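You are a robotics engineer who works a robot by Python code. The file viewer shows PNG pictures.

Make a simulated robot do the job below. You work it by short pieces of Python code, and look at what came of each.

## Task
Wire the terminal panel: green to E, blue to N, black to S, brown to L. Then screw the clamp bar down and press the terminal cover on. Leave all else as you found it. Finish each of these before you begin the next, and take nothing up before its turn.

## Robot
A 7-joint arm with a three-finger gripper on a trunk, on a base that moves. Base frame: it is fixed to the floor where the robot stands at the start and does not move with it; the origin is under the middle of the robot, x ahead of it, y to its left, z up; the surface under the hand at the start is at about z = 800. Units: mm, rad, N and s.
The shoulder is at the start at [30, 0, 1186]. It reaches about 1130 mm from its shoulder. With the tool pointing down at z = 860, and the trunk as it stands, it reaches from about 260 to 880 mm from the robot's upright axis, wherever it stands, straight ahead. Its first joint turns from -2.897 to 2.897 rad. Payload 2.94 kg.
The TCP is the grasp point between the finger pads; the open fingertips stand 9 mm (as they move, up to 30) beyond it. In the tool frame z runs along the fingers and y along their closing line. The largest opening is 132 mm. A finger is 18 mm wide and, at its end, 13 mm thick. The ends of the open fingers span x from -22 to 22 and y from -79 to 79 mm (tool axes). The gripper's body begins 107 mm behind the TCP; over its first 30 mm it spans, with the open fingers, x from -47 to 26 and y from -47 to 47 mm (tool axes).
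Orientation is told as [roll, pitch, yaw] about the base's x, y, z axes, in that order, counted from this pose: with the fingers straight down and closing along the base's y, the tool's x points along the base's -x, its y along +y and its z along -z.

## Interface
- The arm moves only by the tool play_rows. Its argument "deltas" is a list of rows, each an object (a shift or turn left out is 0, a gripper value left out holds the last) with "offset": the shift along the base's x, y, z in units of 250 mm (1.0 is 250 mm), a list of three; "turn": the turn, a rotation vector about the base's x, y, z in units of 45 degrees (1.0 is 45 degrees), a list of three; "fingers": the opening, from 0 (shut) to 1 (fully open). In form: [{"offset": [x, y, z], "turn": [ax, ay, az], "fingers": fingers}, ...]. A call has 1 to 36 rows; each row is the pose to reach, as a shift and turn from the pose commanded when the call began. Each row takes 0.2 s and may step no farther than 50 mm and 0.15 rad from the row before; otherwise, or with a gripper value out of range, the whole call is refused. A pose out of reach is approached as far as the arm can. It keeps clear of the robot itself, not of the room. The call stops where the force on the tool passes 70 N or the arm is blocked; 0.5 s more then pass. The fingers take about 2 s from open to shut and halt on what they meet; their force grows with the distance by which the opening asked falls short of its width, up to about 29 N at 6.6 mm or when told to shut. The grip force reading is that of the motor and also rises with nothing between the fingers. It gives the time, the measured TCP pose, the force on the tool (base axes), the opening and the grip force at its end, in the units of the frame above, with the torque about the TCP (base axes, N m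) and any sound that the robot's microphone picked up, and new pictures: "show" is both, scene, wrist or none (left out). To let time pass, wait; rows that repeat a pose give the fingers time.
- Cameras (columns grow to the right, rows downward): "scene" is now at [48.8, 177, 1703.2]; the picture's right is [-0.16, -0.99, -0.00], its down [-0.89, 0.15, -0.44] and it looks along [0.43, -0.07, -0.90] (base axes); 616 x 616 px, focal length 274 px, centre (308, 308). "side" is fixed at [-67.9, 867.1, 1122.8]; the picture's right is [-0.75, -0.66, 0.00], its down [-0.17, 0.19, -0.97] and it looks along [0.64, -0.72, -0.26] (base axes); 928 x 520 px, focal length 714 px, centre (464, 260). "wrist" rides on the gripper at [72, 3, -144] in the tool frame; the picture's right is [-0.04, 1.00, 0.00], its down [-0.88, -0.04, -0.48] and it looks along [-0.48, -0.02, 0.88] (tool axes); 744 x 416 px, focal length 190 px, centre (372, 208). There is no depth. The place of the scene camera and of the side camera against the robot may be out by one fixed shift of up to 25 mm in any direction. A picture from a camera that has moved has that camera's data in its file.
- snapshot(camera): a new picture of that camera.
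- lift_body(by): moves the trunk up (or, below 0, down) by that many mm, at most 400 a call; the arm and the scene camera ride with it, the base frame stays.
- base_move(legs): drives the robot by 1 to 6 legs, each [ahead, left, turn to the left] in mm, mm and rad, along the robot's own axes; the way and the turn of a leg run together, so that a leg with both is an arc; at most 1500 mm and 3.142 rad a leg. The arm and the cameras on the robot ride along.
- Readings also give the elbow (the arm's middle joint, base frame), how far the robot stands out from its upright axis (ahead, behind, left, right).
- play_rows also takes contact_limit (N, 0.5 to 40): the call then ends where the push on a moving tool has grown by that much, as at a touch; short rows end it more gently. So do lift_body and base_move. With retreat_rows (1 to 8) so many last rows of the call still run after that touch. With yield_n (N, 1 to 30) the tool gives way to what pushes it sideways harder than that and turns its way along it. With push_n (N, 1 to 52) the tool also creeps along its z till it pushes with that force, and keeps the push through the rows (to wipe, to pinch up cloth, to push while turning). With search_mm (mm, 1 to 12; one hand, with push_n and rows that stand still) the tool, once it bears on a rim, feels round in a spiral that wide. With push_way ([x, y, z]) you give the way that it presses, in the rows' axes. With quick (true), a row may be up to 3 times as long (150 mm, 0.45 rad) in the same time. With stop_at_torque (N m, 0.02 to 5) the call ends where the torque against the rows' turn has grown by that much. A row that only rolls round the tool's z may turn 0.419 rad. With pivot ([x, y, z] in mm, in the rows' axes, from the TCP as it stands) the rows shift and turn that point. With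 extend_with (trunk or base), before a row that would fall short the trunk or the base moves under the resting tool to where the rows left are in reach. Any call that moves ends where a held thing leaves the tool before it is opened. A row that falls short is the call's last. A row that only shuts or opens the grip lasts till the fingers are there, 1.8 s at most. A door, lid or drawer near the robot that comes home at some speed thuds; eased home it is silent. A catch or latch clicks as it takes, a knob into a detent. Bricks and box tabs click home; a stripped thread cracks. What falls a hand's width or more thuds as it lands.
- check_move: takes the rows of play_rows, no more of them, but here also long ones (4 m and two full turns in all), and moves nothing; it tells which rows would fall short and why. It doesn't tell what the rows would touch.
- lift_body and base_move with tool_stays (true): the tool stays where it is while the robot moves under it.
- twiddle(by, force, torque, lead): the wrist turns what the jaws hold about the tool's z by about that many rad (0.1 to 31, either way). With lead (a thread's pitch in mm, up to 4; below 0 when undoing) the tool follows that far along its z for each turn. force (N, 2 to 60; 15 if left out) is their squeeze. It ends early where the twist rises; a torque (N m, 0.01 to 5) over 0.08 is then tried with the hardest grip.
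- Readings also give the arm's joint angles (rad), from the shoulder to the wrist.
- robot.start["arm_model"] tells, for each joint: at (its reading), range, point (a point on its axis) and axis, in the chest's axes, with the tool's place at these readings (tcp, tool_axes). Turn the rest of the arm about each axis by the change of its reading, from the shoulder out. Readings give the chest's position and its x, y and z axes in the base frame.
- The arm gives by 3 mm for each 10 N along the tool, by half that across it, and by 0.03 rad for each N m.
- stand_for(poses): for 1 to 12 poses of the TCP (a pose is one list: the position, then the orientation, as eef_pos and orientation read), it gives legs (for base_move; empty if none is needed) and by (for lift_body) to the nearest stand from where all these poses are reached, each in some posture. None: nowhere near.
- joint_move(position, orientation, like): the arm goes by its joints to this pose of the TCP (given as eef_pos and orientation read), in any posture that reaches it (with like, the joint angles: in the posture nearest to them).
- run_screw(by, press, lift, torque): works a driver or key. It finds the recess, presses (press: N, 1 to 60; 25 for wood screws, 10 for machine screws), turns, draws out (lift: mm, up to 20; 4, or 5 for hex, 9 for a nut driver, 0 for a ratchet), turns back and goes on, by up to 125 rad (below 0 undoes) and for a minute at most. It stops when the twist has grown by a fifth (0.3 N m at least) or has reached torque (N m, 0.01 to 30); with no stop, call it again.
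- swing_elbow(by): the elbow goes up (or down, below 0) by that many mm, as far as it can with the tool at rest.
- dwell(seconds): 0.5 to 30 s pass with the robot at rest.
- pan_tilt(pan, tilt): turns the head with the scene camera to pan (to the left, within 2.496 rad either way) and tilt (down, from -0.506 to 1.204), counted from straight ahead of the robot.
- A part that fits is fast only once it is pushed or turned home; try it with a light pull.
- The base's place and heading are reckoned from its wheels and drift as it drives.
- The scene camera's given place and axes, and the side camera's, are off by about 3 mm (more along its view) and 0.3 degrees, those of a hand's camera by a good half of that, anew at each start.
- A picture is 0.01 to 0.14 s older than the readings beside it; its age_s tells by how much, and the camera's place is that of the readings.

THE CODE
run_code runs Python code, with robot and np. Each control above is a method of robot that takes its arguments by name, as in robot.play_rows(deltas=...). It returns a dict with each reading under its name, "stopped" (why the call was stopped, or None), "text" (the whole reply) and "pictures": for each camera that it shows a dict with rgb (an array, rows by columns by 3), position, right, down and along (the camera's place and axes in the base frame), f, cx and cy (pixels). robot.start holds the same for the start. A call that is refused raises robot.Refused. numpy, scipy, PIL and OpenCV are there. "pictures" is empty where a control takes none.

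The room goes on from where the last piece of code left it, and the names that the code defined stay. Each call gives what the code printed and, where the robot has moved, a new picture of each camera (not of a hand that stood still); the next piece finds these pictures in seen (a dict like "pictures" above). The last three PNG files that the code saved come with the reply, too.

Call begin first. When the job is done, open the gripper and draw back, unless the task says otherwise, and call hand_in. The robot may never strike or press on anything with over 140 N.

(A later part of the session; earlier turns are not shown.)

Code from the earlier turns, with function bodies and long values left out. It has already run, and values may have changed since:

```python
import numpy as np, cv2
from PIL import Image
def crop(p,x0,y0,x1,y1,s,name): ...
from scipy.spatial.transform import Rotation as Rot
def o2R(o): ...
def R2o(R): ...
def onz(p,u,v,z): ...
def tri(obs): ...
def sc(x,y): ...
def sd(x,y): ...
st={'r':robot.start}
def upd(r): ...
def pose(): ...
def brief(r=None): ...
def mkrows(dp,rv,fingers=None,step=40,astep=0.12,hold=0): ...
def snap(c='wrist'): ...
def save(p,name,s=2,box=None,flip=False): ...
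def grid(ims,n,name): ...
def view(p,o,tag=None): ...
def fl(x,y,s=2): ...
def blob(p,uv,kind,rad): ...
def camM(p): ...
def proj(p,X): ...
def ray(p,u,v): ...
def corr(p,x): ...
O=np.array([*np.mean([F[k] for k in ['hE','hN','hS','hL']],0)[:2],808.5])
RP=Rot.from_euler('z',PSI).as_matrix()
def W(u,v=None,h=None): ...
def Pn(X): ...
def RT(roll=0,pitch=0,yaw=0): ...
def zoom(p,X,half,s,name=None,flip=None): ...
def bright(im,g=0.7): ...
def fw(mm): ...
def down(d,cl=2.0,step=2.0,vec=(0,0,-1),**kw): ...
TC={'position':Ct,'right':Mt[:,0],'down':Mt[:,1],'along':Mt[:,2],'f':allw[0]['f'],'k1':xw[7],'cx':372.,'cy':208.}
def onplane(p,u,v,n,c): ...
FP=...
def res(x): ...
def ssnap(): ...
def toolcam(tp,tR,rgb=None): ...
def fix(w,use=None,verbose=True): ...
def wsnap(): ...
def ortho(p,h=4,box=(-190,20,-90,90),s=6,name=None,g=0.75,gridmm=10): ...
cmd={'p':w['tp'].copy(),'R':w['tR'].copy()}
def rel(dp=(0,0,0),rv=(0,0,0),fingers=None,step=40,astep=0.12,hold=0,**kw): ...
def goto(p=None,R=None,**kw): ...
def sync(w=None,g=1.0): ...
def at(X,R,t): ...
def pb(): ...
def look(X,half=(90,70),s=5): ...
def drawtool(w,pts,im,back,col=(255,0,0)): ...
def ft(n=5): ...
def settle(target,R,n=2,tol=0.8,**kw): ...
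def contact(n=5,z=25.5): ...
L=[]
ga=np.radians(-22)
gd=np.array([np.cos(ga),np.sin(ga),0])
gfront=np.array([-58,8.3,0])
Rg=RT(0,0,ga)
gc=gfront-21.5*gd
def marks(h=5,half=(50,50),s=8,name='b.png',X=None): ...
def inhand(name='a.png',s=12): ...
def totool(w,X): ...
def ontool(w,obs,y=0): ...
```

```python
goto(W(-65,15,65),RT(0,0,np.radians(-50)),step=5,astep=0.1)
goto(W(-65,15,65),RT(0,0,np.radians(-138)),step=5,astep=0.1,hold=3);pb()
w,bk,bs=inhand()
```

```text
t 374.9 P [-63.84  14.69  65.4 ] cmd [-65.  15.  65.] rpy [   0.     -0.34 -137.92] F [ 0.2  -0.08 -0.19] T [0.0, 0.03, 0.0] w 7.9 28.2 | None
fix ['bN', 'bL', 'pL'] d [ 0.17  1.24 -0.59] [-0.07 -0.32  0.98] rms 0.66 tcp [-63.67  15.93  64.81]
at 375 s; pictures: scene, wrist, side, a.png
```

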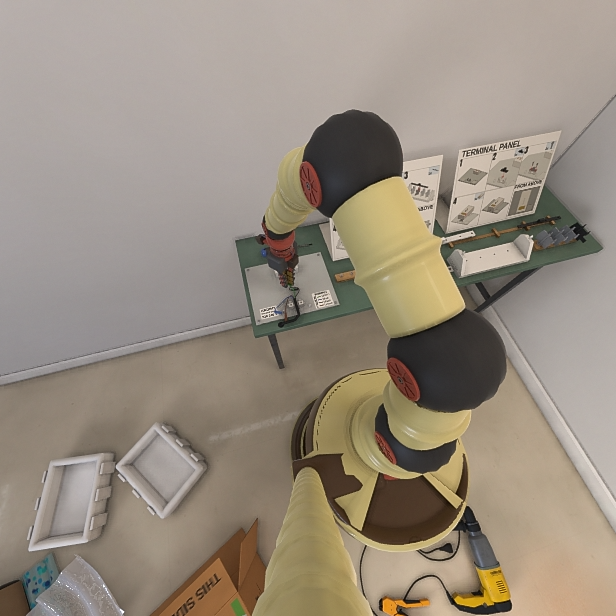

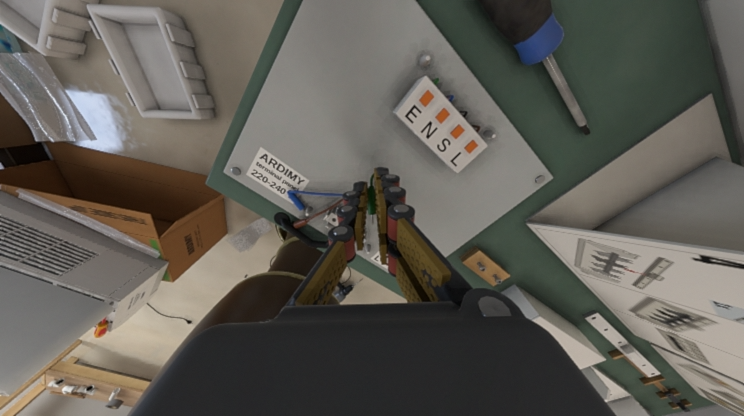

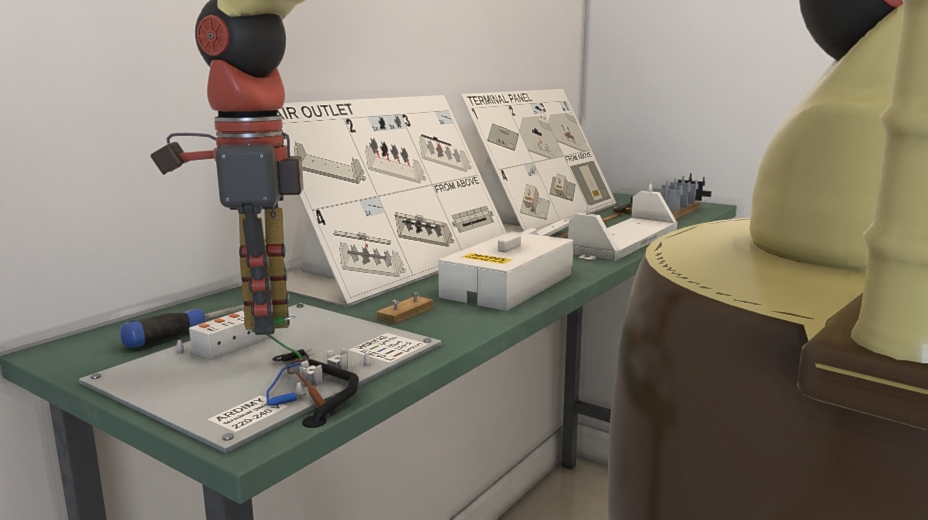

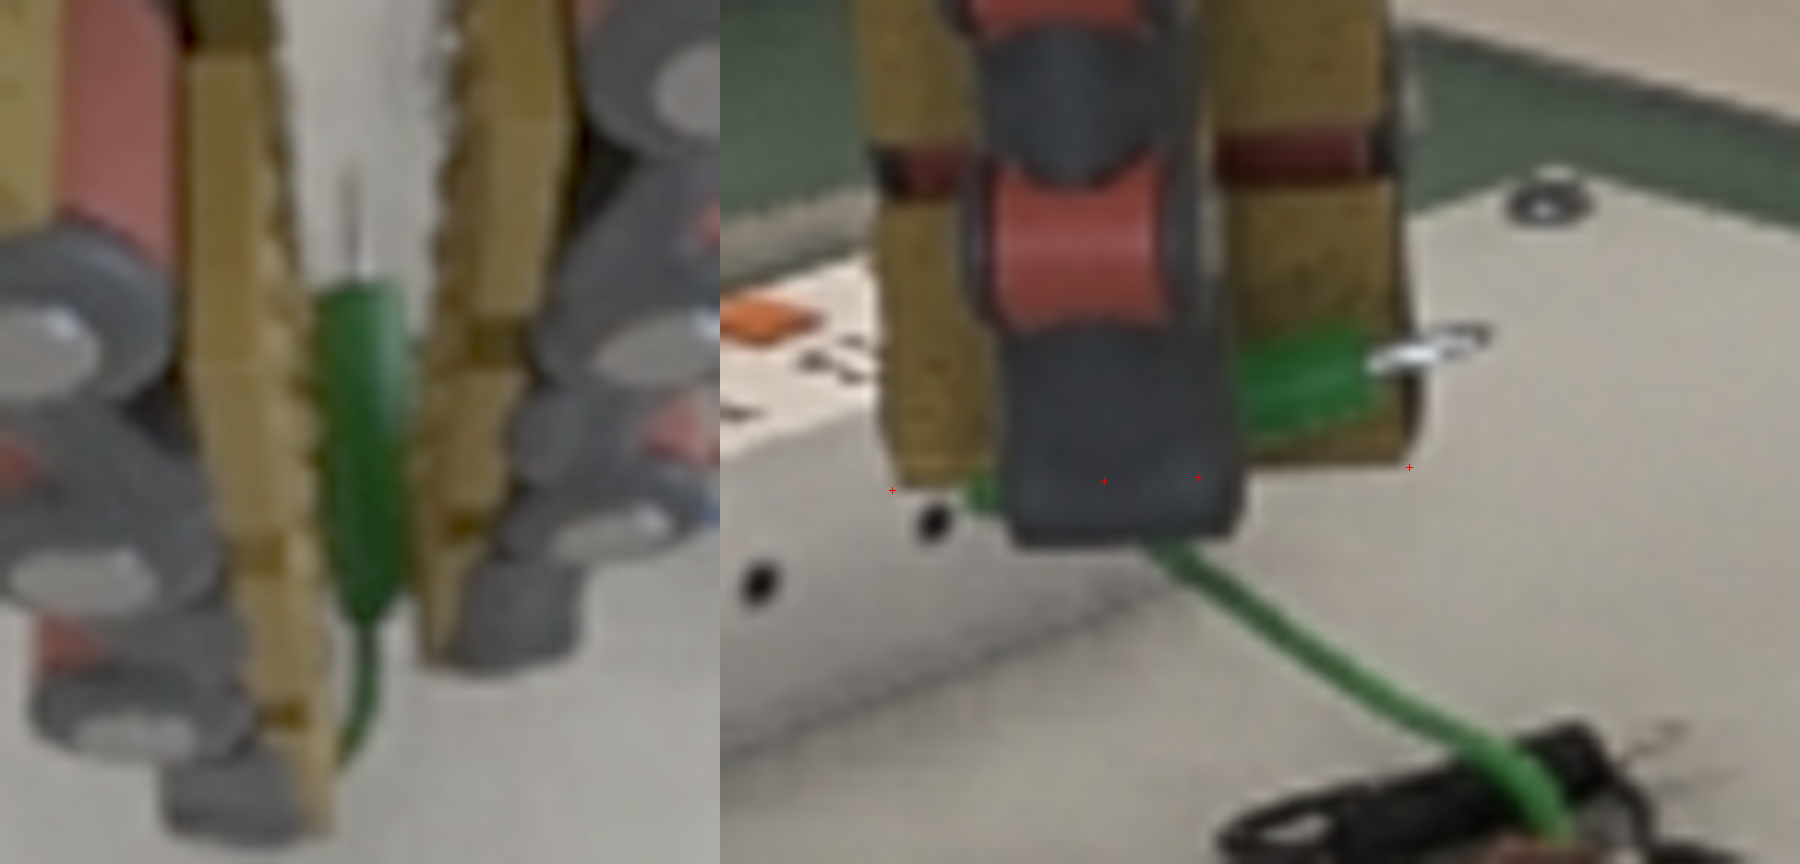

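```python
print('side tip',ontool(w,bs(1490,333)),'front',ontool(w,bs(1372,363)),'top edge',ontool(w,bs(1250,346)),ontool(w,bs(1360,319)),'bottom',ontool(w,bs(1255,438)),ontool(w,bs(1380,409)))
for a,b in [((350,168),(1490,333))]:
    X,e=tri([bk(*a),bs(*b)]);print(totool(w,X),e)
for z in [14,16,18]:
    print(z,onplane(TC,*bk(350,168)[1:],[0,0,1],z),onplane(TC,*bk(358,287)[1:],[0,0,1],z-2),onplane(TC,*bk(366,620)[1:],[0,0,1],z+6),onplane(TC,*bk(364,540)[1:],[0,0,1],z+4))
```

```text
side tip [-30.3    0.    11.48] front [-20.12   0.    13.76] top edge [-9.93  0.   11.72] [-19.38  -0.     9.68] bottom [-9.74  0.   20.17] [-20.51   0.    18.01]
[-30.3    0.32  11.56] [[-0.0, -0.1], [0.1, -0.1]]
14 [-31.97   0.28  14.  ] [-19.36   0.15  12.  ] [ 5.77  0.63 20.  ] [-0.09  0.53 18.  ]
16 [-33.29   0.23  16.  ] [-20.53   0.11  14.  ] [ 4.96  0.59 22.  ] [-0.98  0.49 20.  ]
18 [-34.6    0.19  18.  ] [-21.7    0.06  16.  ] [ 4.15  0.56 24.  ] [-1.87  0.45 22.  ]
at 375 s; pictures: none, as the robot has not moved
```

```python
tip=np.array([-30.3,0.3,11.5])
goto(W(-65,22,62),RT(0,0,np.radians(-60)),step=5,astep=0.1)
goto(W(-60,28,58),RT(0,0,0),step=5,astep=0.1)
Ri=RT(0,np.radians(12),0)
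goto(at([-25,30,17],Ri,tip),Ri,step=4,astep=0.04,hold=2,contact_limit=4);pb()
def tipnow(w=None):
    p,R=pose() if w is None else (w['tp'],w['tR']);return Pn(p+R@tip)
def servo(target,R,n=4,tol=0.45,cl=4):
    for i in range(n):
        w=fix(wsnap(),verbose=False);e=np.array(target,float)-tipnow(w)
        er=Rot.from_matrix(R@w['tR'].T).as_rotvec()
        print('  tip',tipnow(w),'meas',tipnow(),'rot err',er*57.3)
        if np.abs(e[1:]).max()<tol and abs(e[0])<1.5: return w
        r=rel(RP@e*(1 if np.linalg.norm(e)>4 else 0.8),step=2,hold=2,contact_limit=cl)
        if r['stopped']: pb();break
    w=fix(wsnap(),verbose=False);print('  tip',tipnow(w),'meas',tipnow());return w
w=servo([-6,30,15],Ri);pb()
def holeview(k,name='a.png',s=12):
    w=fix(wsnap());sv=ssnap();c=W(np.array(FP[k])+[-8,0,0])
    im,bk=zoom(w,c,(30,36),s);im=bright(im,.7);im2,bs=zoom(sv,c,(45,36),s)
    drawtool(w,[w['tp']+w['tR']@tip,W(FP[k])],im,bk)
    drawtool(sv,[w['tp']+w['tR']@[x,y,25] for x in(-22,-4,4,22) for y in (10.5,)]+[w['tp']+w['tR']@tip,W(FP[k])],im2,bs)
    Image.fromarray(np.hstack([im,im2])).save(name);return w,bk,lambda x,y:bs(x-im.shape[1],y)
w,bk,bs=holeview('hE')
```

```text
t 386.6 P [-50.54  30.61  33.9 ] cmd [-52.25  29.7   34.55] rpy [-0.   11.63 -0.  ] F [ 0.06 -0.28 -0.02] T [0.0, -0.02, 0.01] w 7.9 29.4 | None
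  tip [-23.63  31.44  16.45] meas [-23.18  30.91  16.53] rot err [-0.02  0.36 -0.05]
  tip [-6.74 28.7  16.03] meas [-6.33 28.84 15.67] rot err [0.21 0.28 0.05]
  tip [-6.33 30.14 14.86] meas [-6.18 30.34 14.37] rot err [0.21 0.29 0.01]
t 389.9 P [-33.5   30.05  31.8 ] cmd [-34.02  29.3   32.28] rpy [-0.23 11.75  0.06] F [-0.36  0.09  0.53] T [0.01, -0.01, -0.01] w 7.9 28.4 | None
fix ['hL', 'pL', 'pR'] d [-0.26 -0.14  0.62] [-0.15 -0.14 -1.91] rms 0.47 tcp [-33.76  29.91  32.42]
at 390 s; pictures: scene, wrist, side, a.png
```

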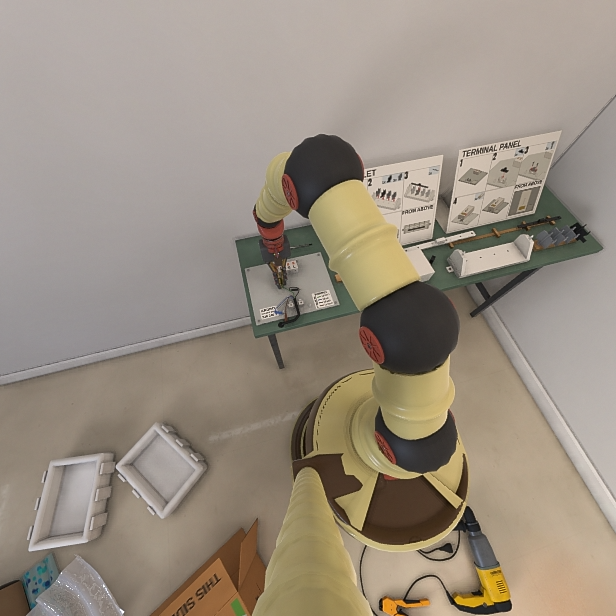

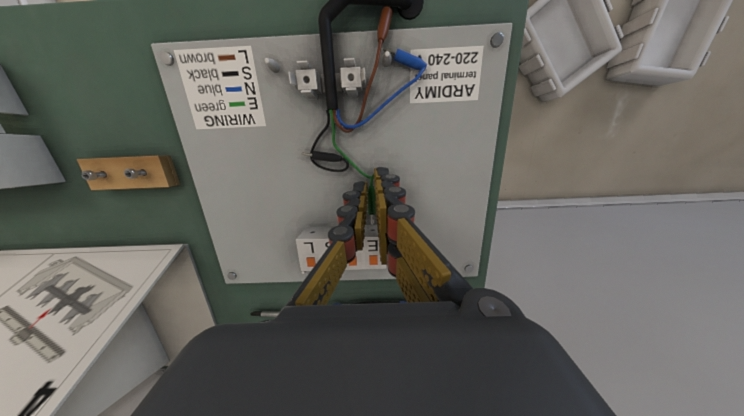

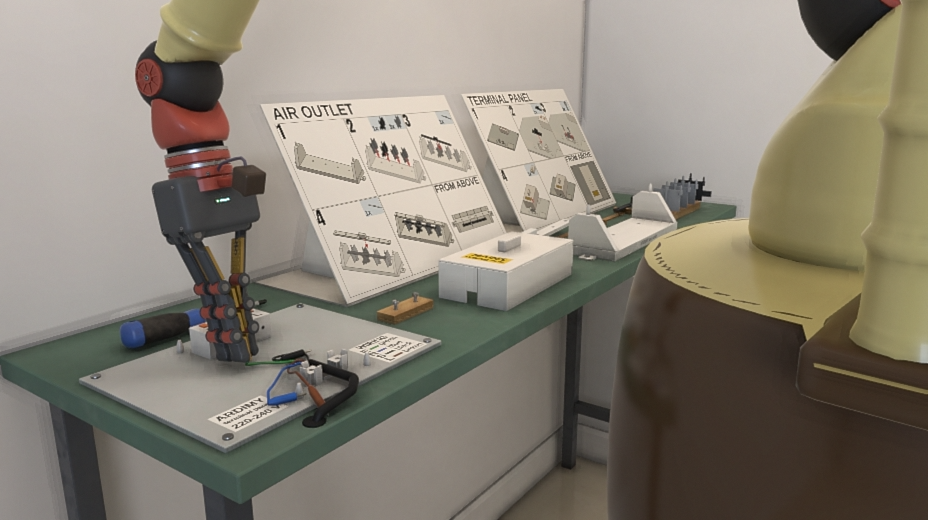

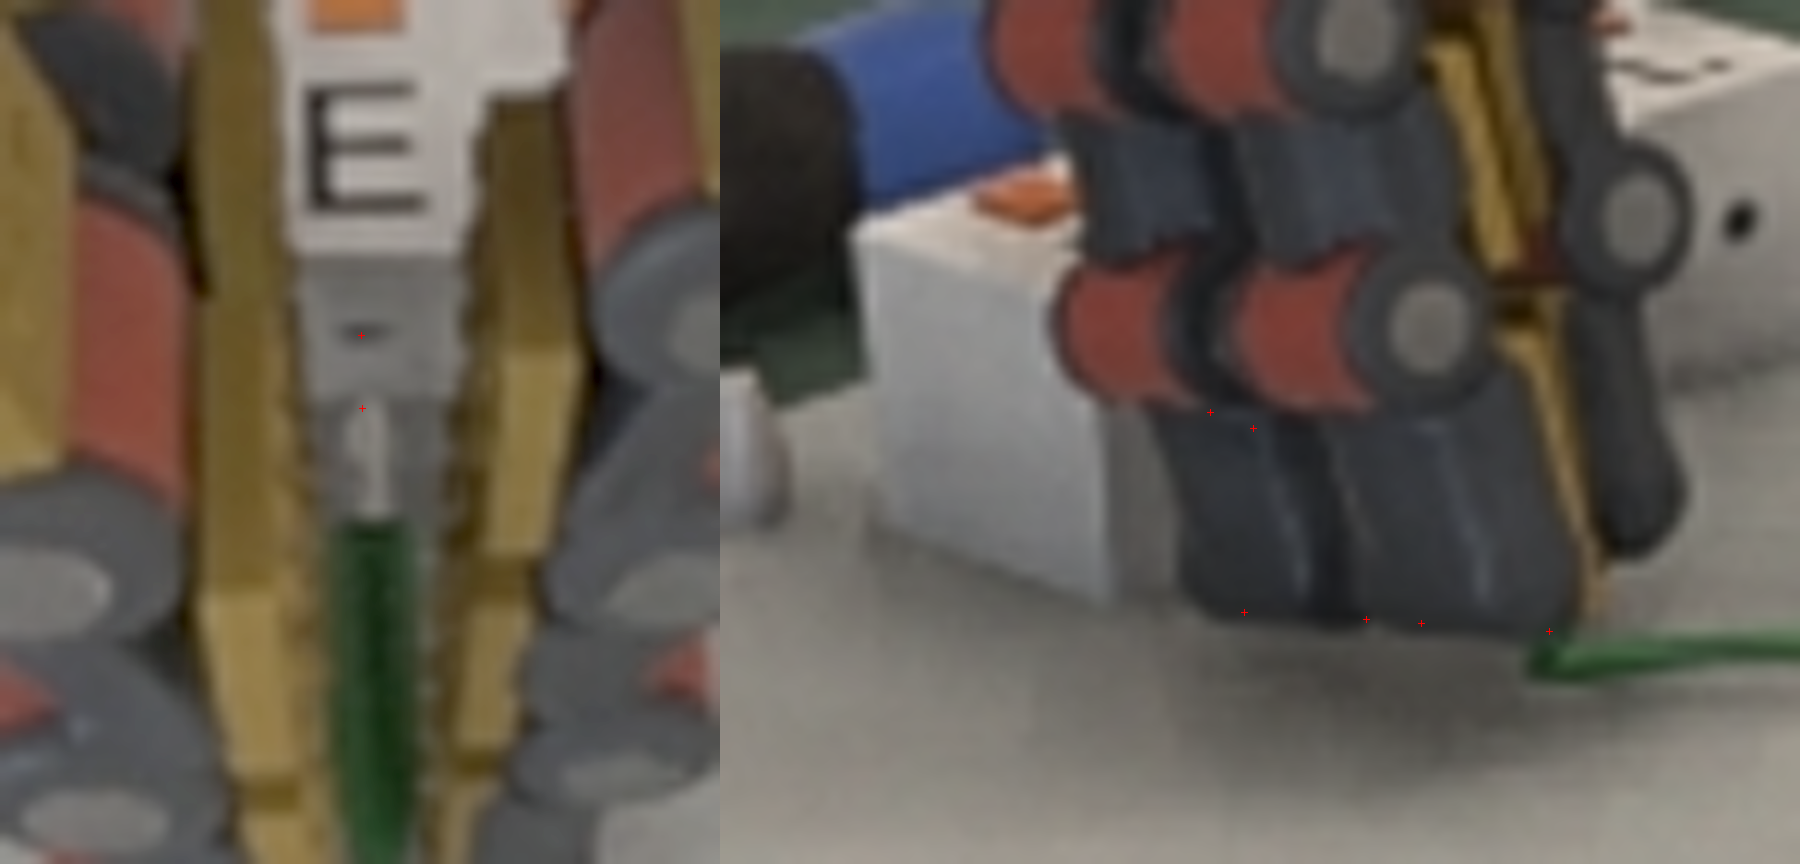

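```python
ex=RP[:,0];ey=RP[:,1]
rel(ex*4,step=1,hold=2,contact_limit=3);pb()
w=fix(wsnap());print(tipnow(w),tipnow())
rel(ex*6,step=1,hold=2,contact_limit=3);pb()
w,bk,bs=holeview('hE');print(tipnow(w),tipnow())
```

```text
t 395.2 P [-28.41  30.73  31.1 ] cmd [-30.02  29.3   32.28] rpy [-0.23 11.75  0.06] F [-0.45 -0.24  0.12] T [-0.02, 0.01, 0.01] w 7.9 28.5 | None
fix ['hL', 'pL', 'pR'] d [-1.03 -0.79  1.07] [-0.21  0.06 -1.96] rms 0.84 tcp [-29.44  29.95  32.17]
[-2.11 30.17 14.74] [-1.08 31.02 13.67]
t 397.4 P [-25.8   29.66  31.8 ] cmd [-25.8   29.66  31.8 ] rpy [-0.23 11.75  0.06] F [-0.09  1.11 -1.2 ] T [0.01, 0.03, 0.03] w 7.9 29.1 | stopped in row 8: the force on the tool changed by as much as was aske
fix ['hL', 'pL', 'pR'] d [ 0.12  0.36 -0.42] [ 0.19  0.03 -0.52] rms 0.46 tcp [-25.68  30.02  31.38]
[ 1.64 30.29 13.95] [ 1.52 29.94 14.37]
at 398 s; pictures: scene, wrist, side, a.png
```

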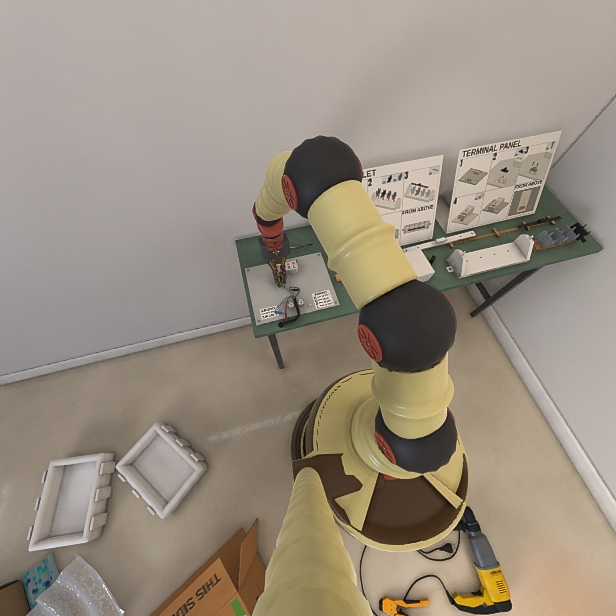

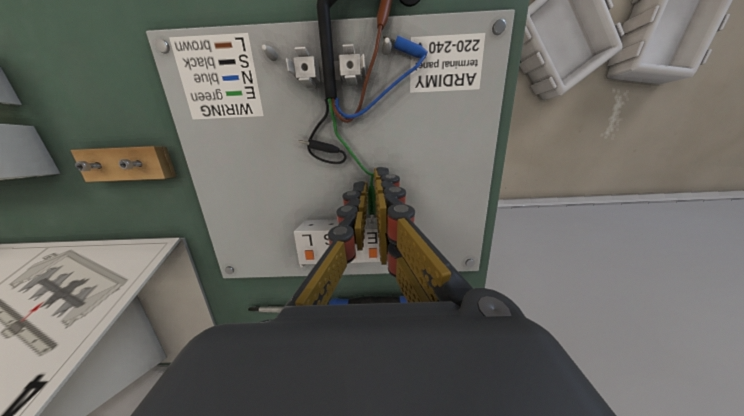

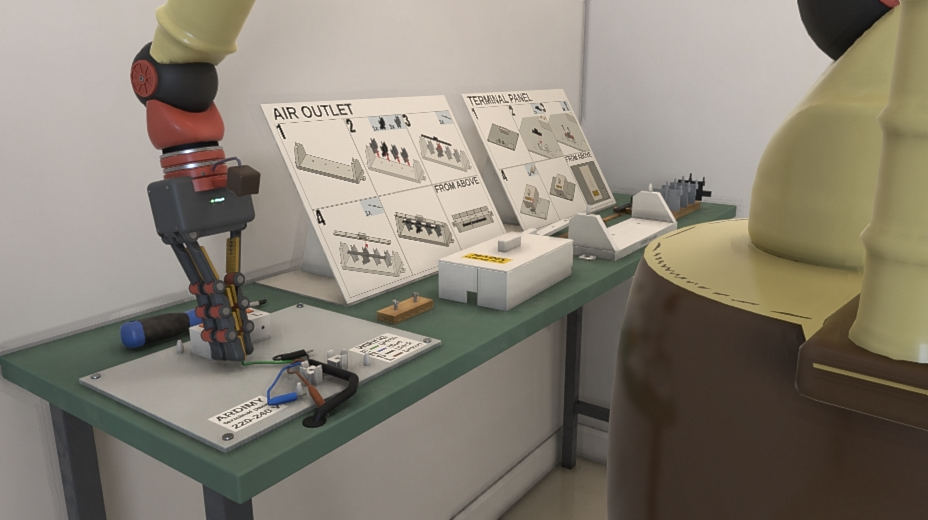

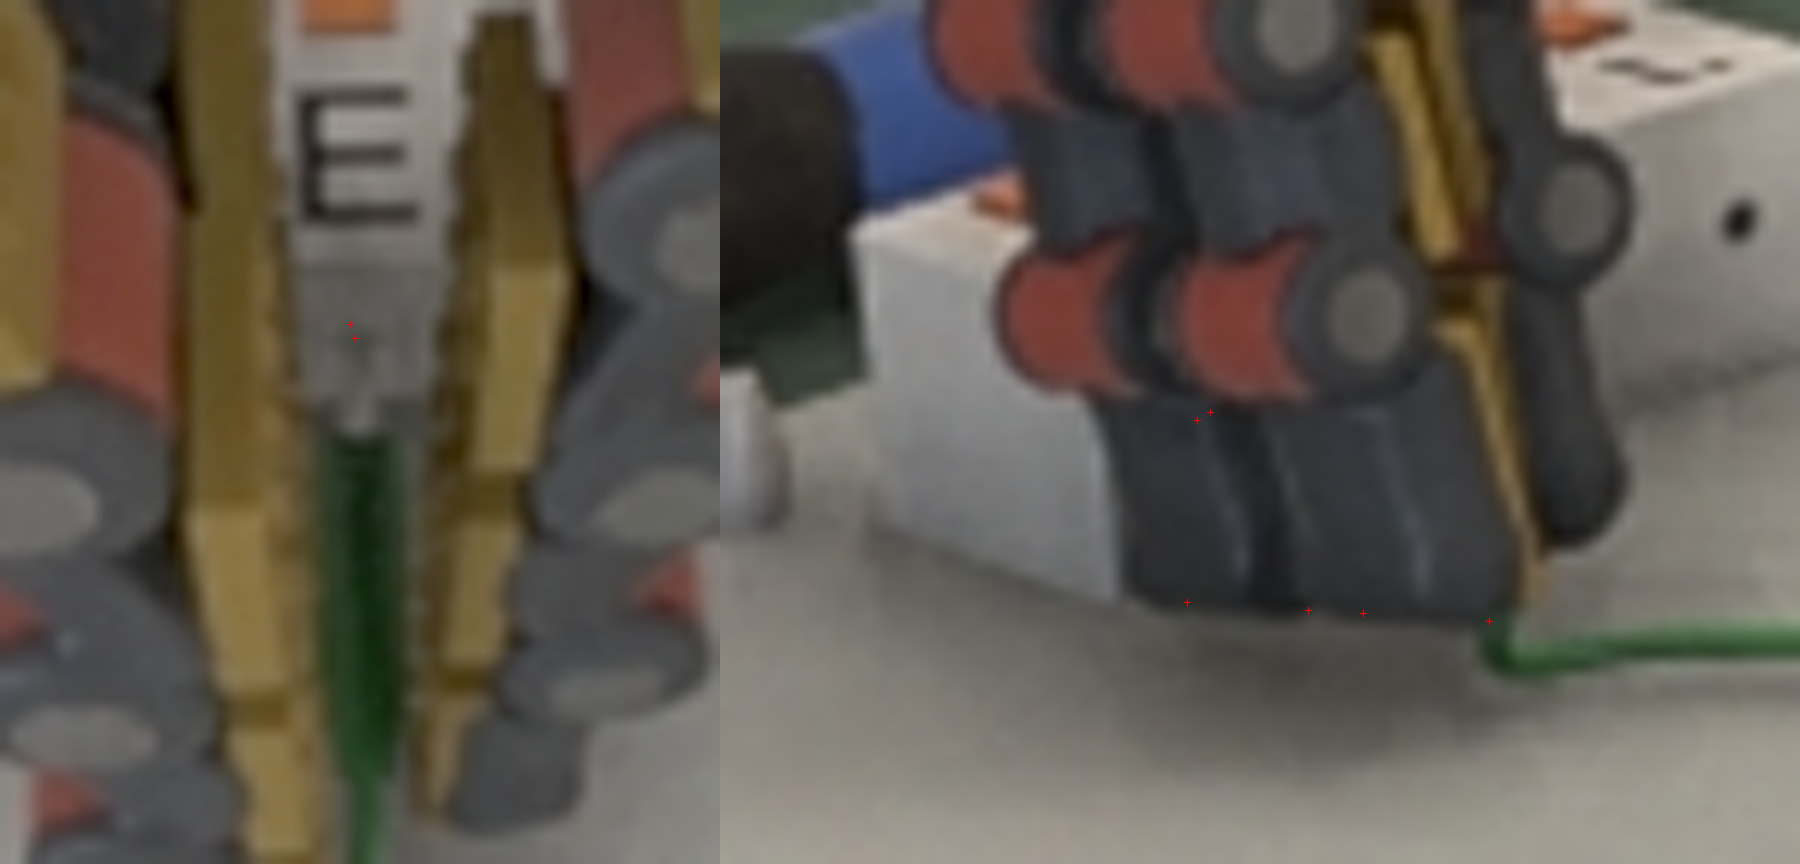

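```python
def probe(n=3):
    Fm,Tm=ft(n);p,R=pose();Tt=Tm*1000-np.cross(R@tip,Fm)
    print('tip',tipnow(),'F',Fm@RP,'T about tip',Tt@RP,'w',st['r']['grip_width'])
    return Fm@RP
def sounds(r):
    for l in r['text'].split('\n'):
        if any(k in l for k in('sound','click','thud','crack','heard')): print('   SOUND',l)
probe()
for i in range(3):
    r=rel(ex*1.0,hold=2);sounds(r)
    if probe()[0]<-9: break
w,bk,bs=holeview('hE');print(tipnow(w),tipnow())
```

```text
tip [ 1.31 29.86 14.47] F [-0.27  0.15 -0.89] T about tip [ -5.54   4.74 -10.8 ] w 7.9
tip [ 1.81 29.81 14.47] F [-1.74  0.74 -0.41] T about tip [-5.75 -5.36 12.54] w 7.9
tip [ 3.67 29.87 13.29] F [-2.52 -0.39  0.14] T about tip [-10.04  -8.47  33.11] w 7.9
tip [ 4.42 29.44 14.69] F [-2.57  1.26 -0.13] T about tip [-6.65  3.53 17.87] w 7.9
fix ['hS', 'hL', 'pL', 'pR'] d [-0.02  0.9   0.05] [ 0.33 -0.11 -2.94] rms 1.61 tcp [-22.87  29.95  32.25]
[ 4.41 30.26 14.74] [ 4.42 29.44 14.69]
at 410 s; pictures: scene, wrist, side, a.png
```

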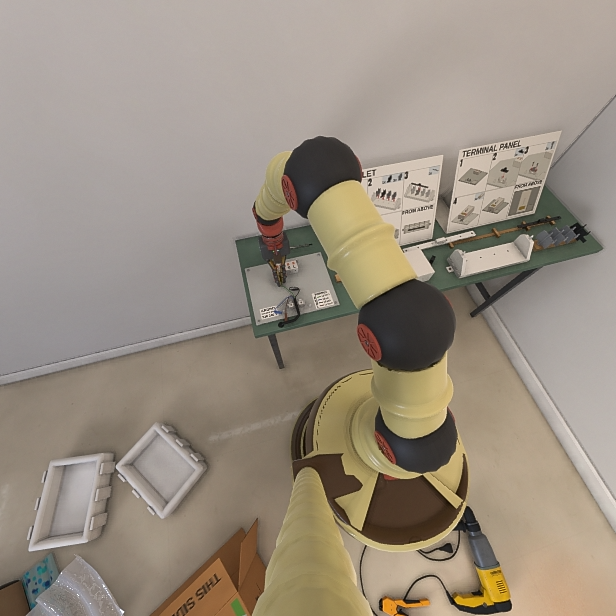

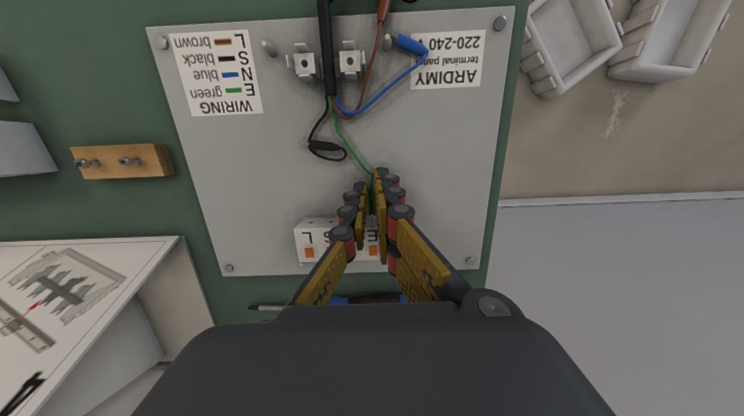

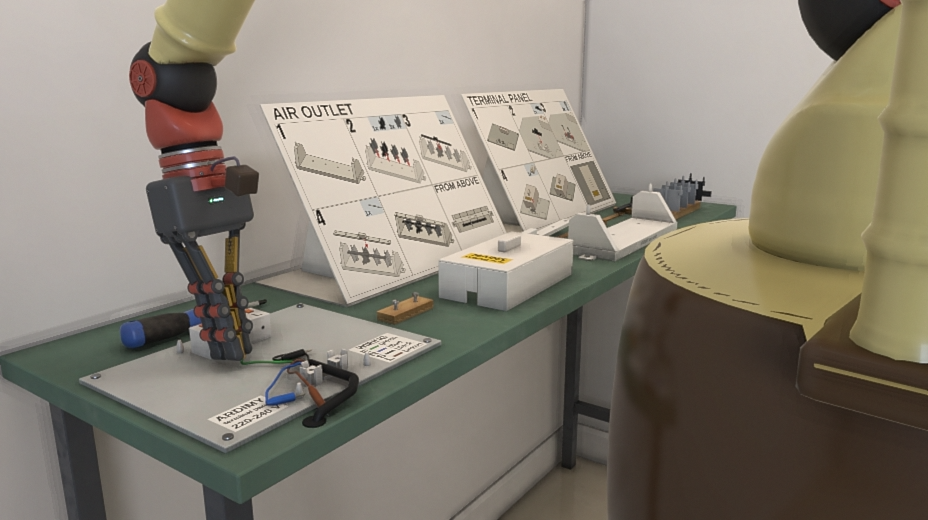

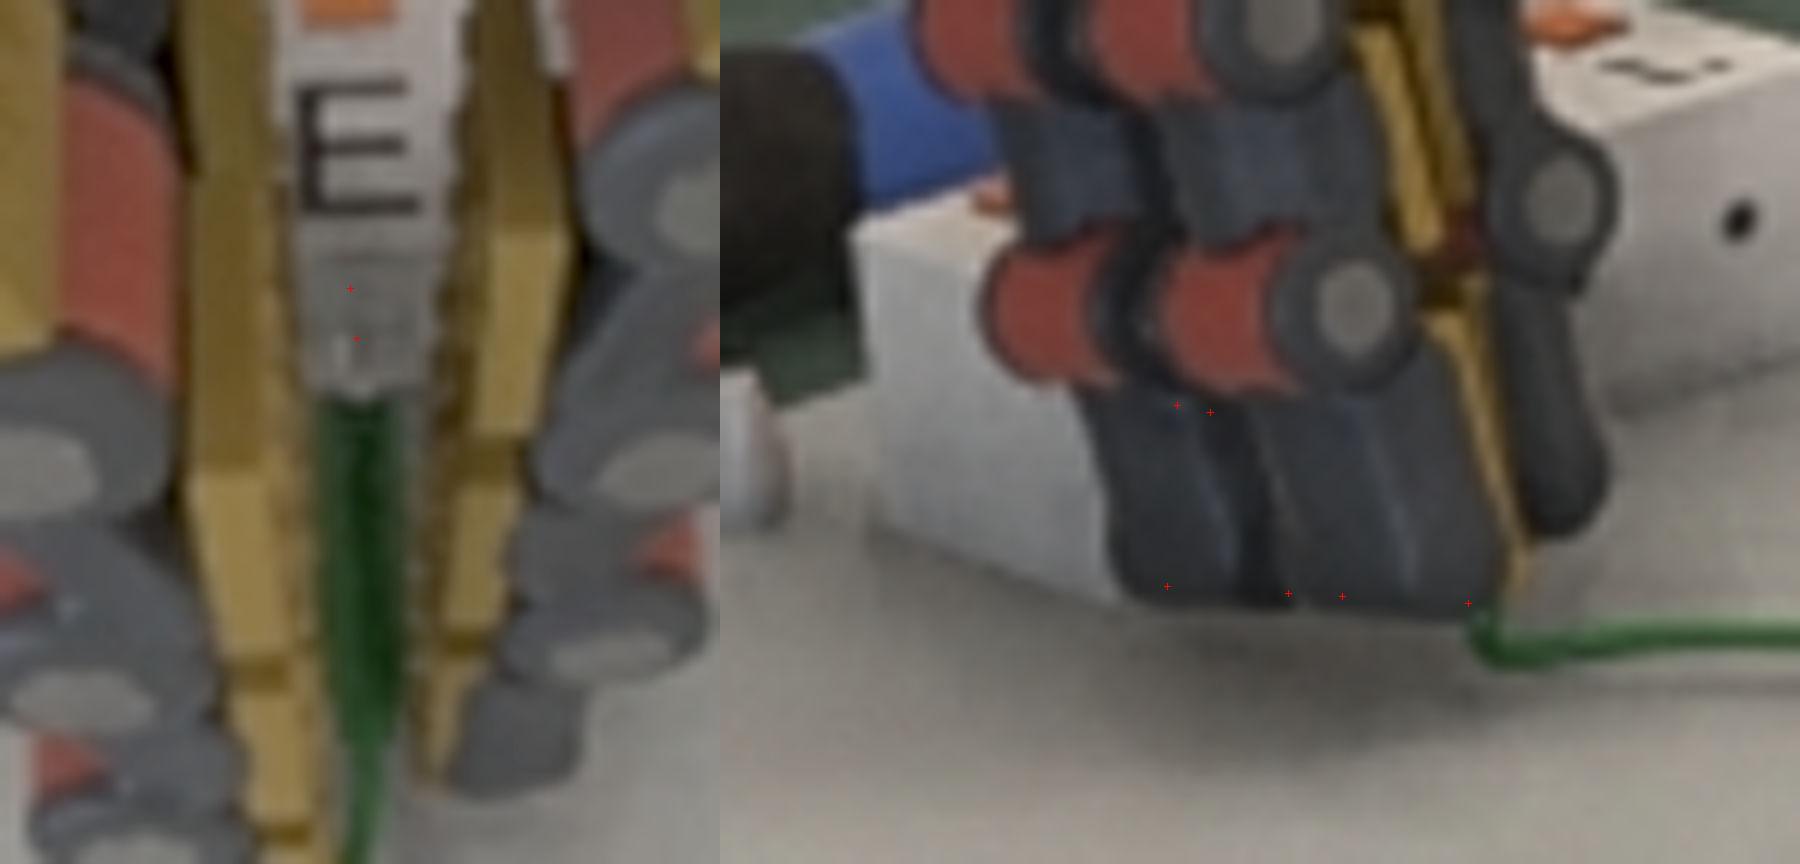

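```python
def rot_about(t,rv,**kw):
    """rotate (panel axes rotvec) about tool point t"""
    Rd=Rot.from_rotvec(RP@np.array(rv,float)).as_matrix();a=cmd['R']@np.array(t,float)
    return rel(a-Rd@a,RP@np.array(rv,float),astep=0.025,step=2,**kw)
pinch=[-7,0.3,16.5]
r=rel(fingers=fw(5),hold=3);pb()
for i in range(4):
    r=rot_about(pinch,[0,-np.radians(4),0],hold=2);sounds(r);pb()
    f=probe()
    if np.linalg.norm(f)>12: break
w,bk,bs=holeview('hE');print(tipnow(w),tipnow())
```

```text
t 414.8 P [-22.24  29.09  31.  ] cmd [-22.8   29.66  31.8 ] rpy [-0.11 12.2   0.11] F [-2.6   0.96  0.28] T [0.0, 0.04, 0.03] w 7.9 8.2 | None
t 415.9 P [-24.02  29.38  32.8 ] cmd [-24.02  29.66  31.51] rpy [0.   8.02 0.23] F [-1.6  -0.05 -2.01] T [-0.03, 0.04, -0.02] w 7.9 8.9 | None
tip [ 4.38 29.89 17.18] F [-1.41 -0.4  -0.41] T about tip [-10.1    1.53  27.36] w 7.9
t 418.6 P [-24.62  29.44  30.9 ] cmd [-25.22  29.66  31.14] rpy [-0.11  4.07  0.11] F [ 0.38 -0.71 -1.29] T [0.0, 0.02, 0.0] w 7.9 9.0 | None
tip [ 4.79 29.77 17.28] F [ 0.13 -0.35 -1.05] T about tip [-19.07  -3.03   6.87] w 7.9
t 421.3 P [-26.29  29.81  30.8 ] cmd [-26.38  29.66  30.69] rpy [-0.23  0.23 -0.  ] F [-0.72 -2.11 -0.94] T [-0.05, 0.04, -0.04] w 7.9 8.1 | None
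tip [ 3.97 30.17 19.18] F [-1.07 -2.78 -0.85] T about tip [-18.69  17.25  27.19] w 7.9
t 424.0 P [-26.97  30.08  29.5 ] cmd [-27.51  29.66  30.16] rpy [-0.17 -3.72 -0.06] F [-3.12 -1.65 -0.91] T [-0.01, 0.07, -0.03] w 7.9 8.2 | None
tip [ 4.02 30.32 19.99] F [-3.48 -1.81  0.26] T about tip [-11.8   51.7   -1.44] w 7.9
fix ['hS', 'hL', 'pL', 'pR'] d [-0.47  0.13  0.49] [ 0.16 -0.54 -0.86] rms 0.95 tcp [-27.43  30.22  29.99]
[ 3.55 30.43 20.49] [ 4.02 30.32 19.99]
at 426 s; pictures: scene, wrist, side, a.png
```

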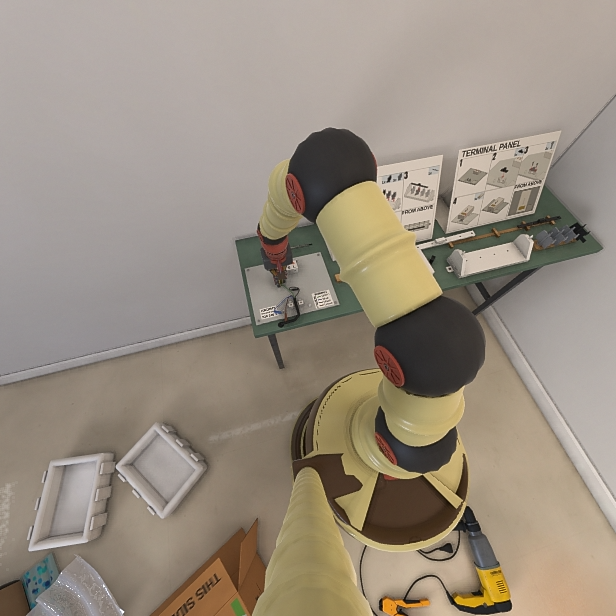

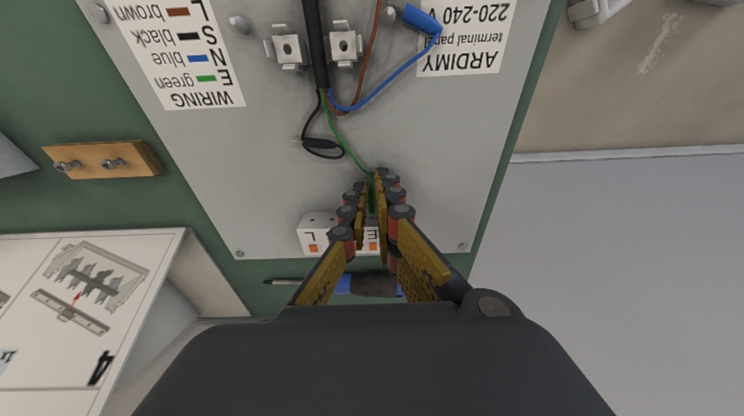

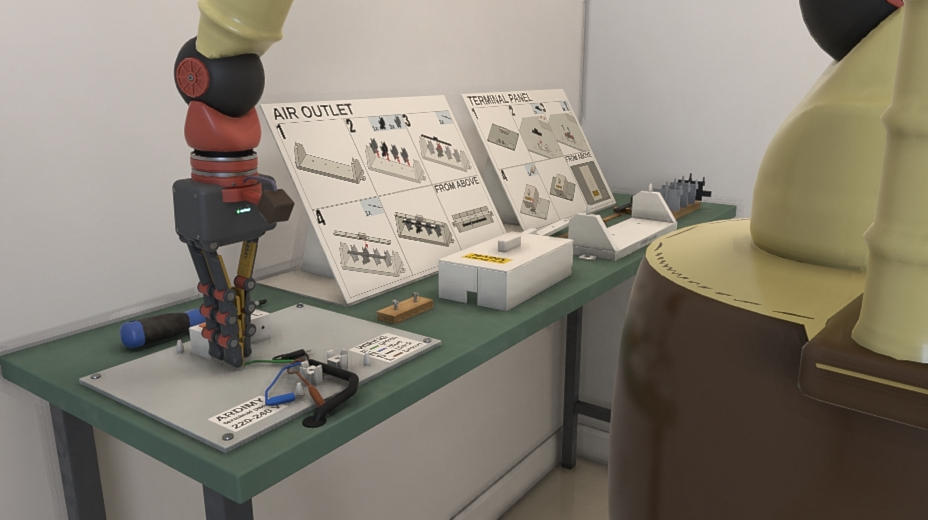

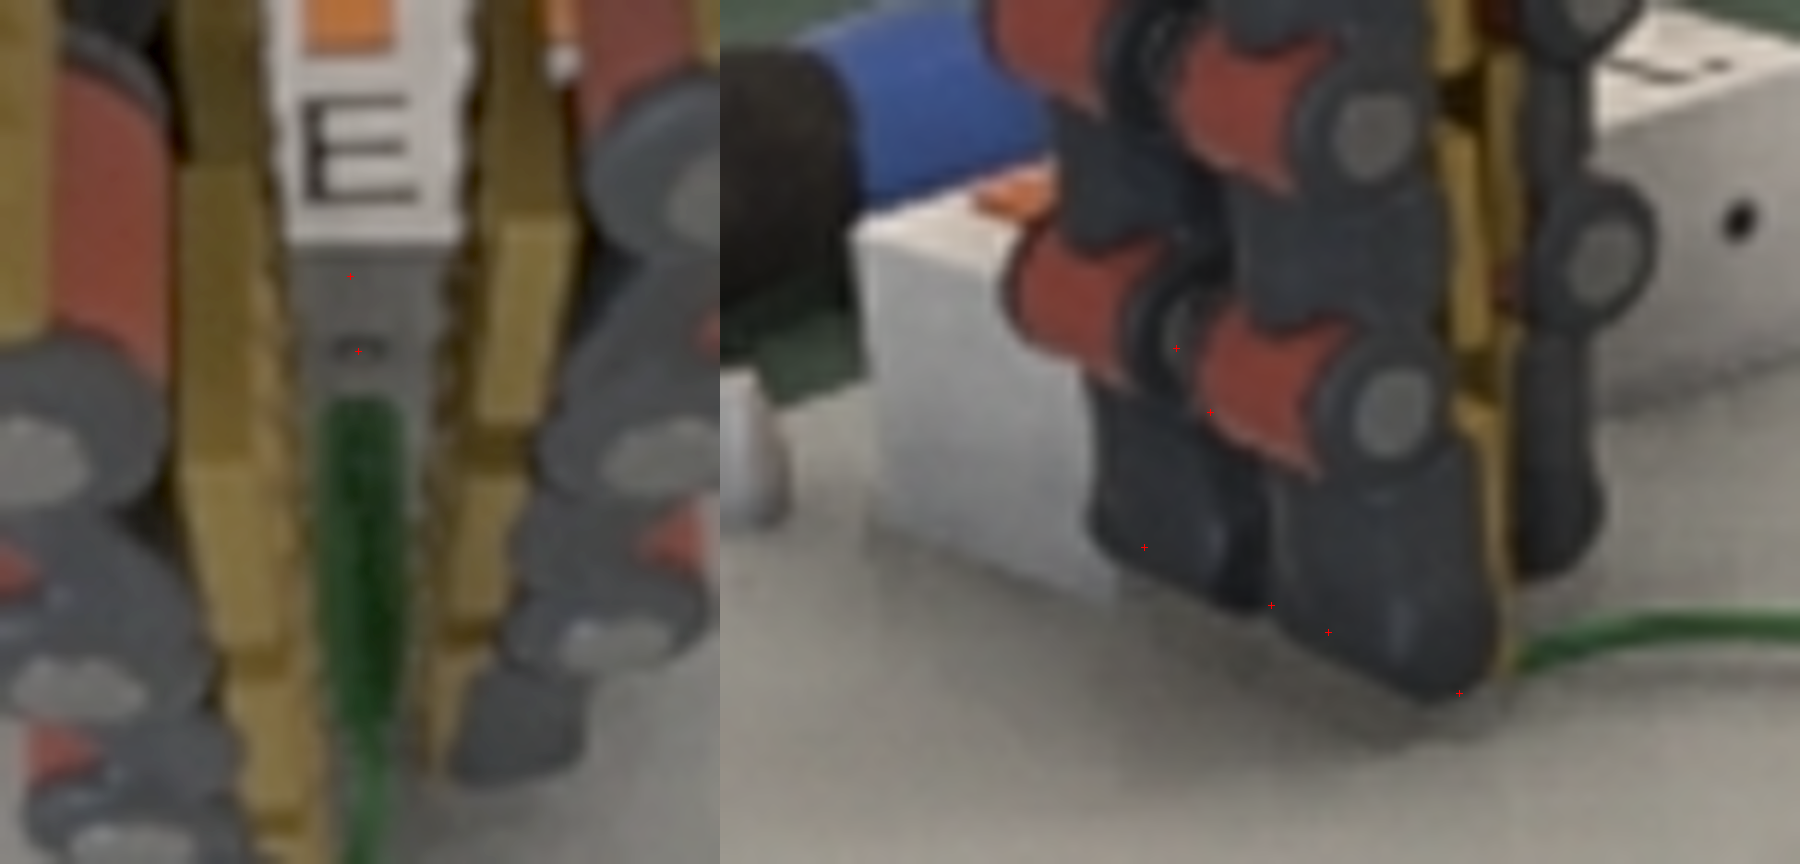

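```python
tip=np.array([-30.9,0.3,17.8])
rel((0,0,0.7),fingers=0,hold=3)
for i in range(9):
    r=rel(ex*1.0,hold=2);sounds(r)
    if r['stopped']: pb();break
    f=probe(2)
    if f[0]<-12: break
w,bk,bs=holeview('hE');print(tipnow(w),tipnow())
```

```text
tip [ 5.06 30.41 13.74] F [-2.49 -2.71 -1.9 ] T about tip [-28.64 -17.06  25.69] w 7.9
tip [ 5.12 30.35 13.78] F [-4.76 -1.1  -1.25] T about tip [-23.51  19.91  32.82] w 7.9
tip [ 5.24 29.69 14.54] F [-5.99 -2.83 -0.59] T about tip [-6.45 22.78  2.88] w 7.9
tip [ 5.44 29.67 14.54] F [-6.88 -2.7  -0.23] T about tip [-11.1   45.64   8.26] w 7.9
tip [ 7.01 29.31 14.14] F [-9.17 -1.97  2.56] T about tip [-8.99 47.13 -0.92] w 7.9
tip [ 7.81 31.16 13.44] F [-10.03  -1.23   3.06] T about tip [-43.12  26.64  -9.26] w 7.9
tip [ 9.84 30.99 12.75] F [-10.08   0.93   3.35] T about tip [ -5.49 102.11  30.16] w 7.9
tip [ 9.83 30.89 12.75] F [-10.41   0.9    3.21] T about tip [18.84 79.74 20.83] w 7.9
tip [ 9.9  30.93 12.78] F [-12.07   1.53   3.76] T about tip [ 13.52 120.    29.52] w 7.9
fix ['hL'] d [-0.15 -1.26  0.2 ] [-0.16 -0.04 -0.15] rms 0.65 tcp [-22.16  29.12  28.9 ]
[ 9.75 29.66 12.99] [ 9.9  30.93 12.78]
at 447 s; pictures: scene, wrist, side, a.png
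```

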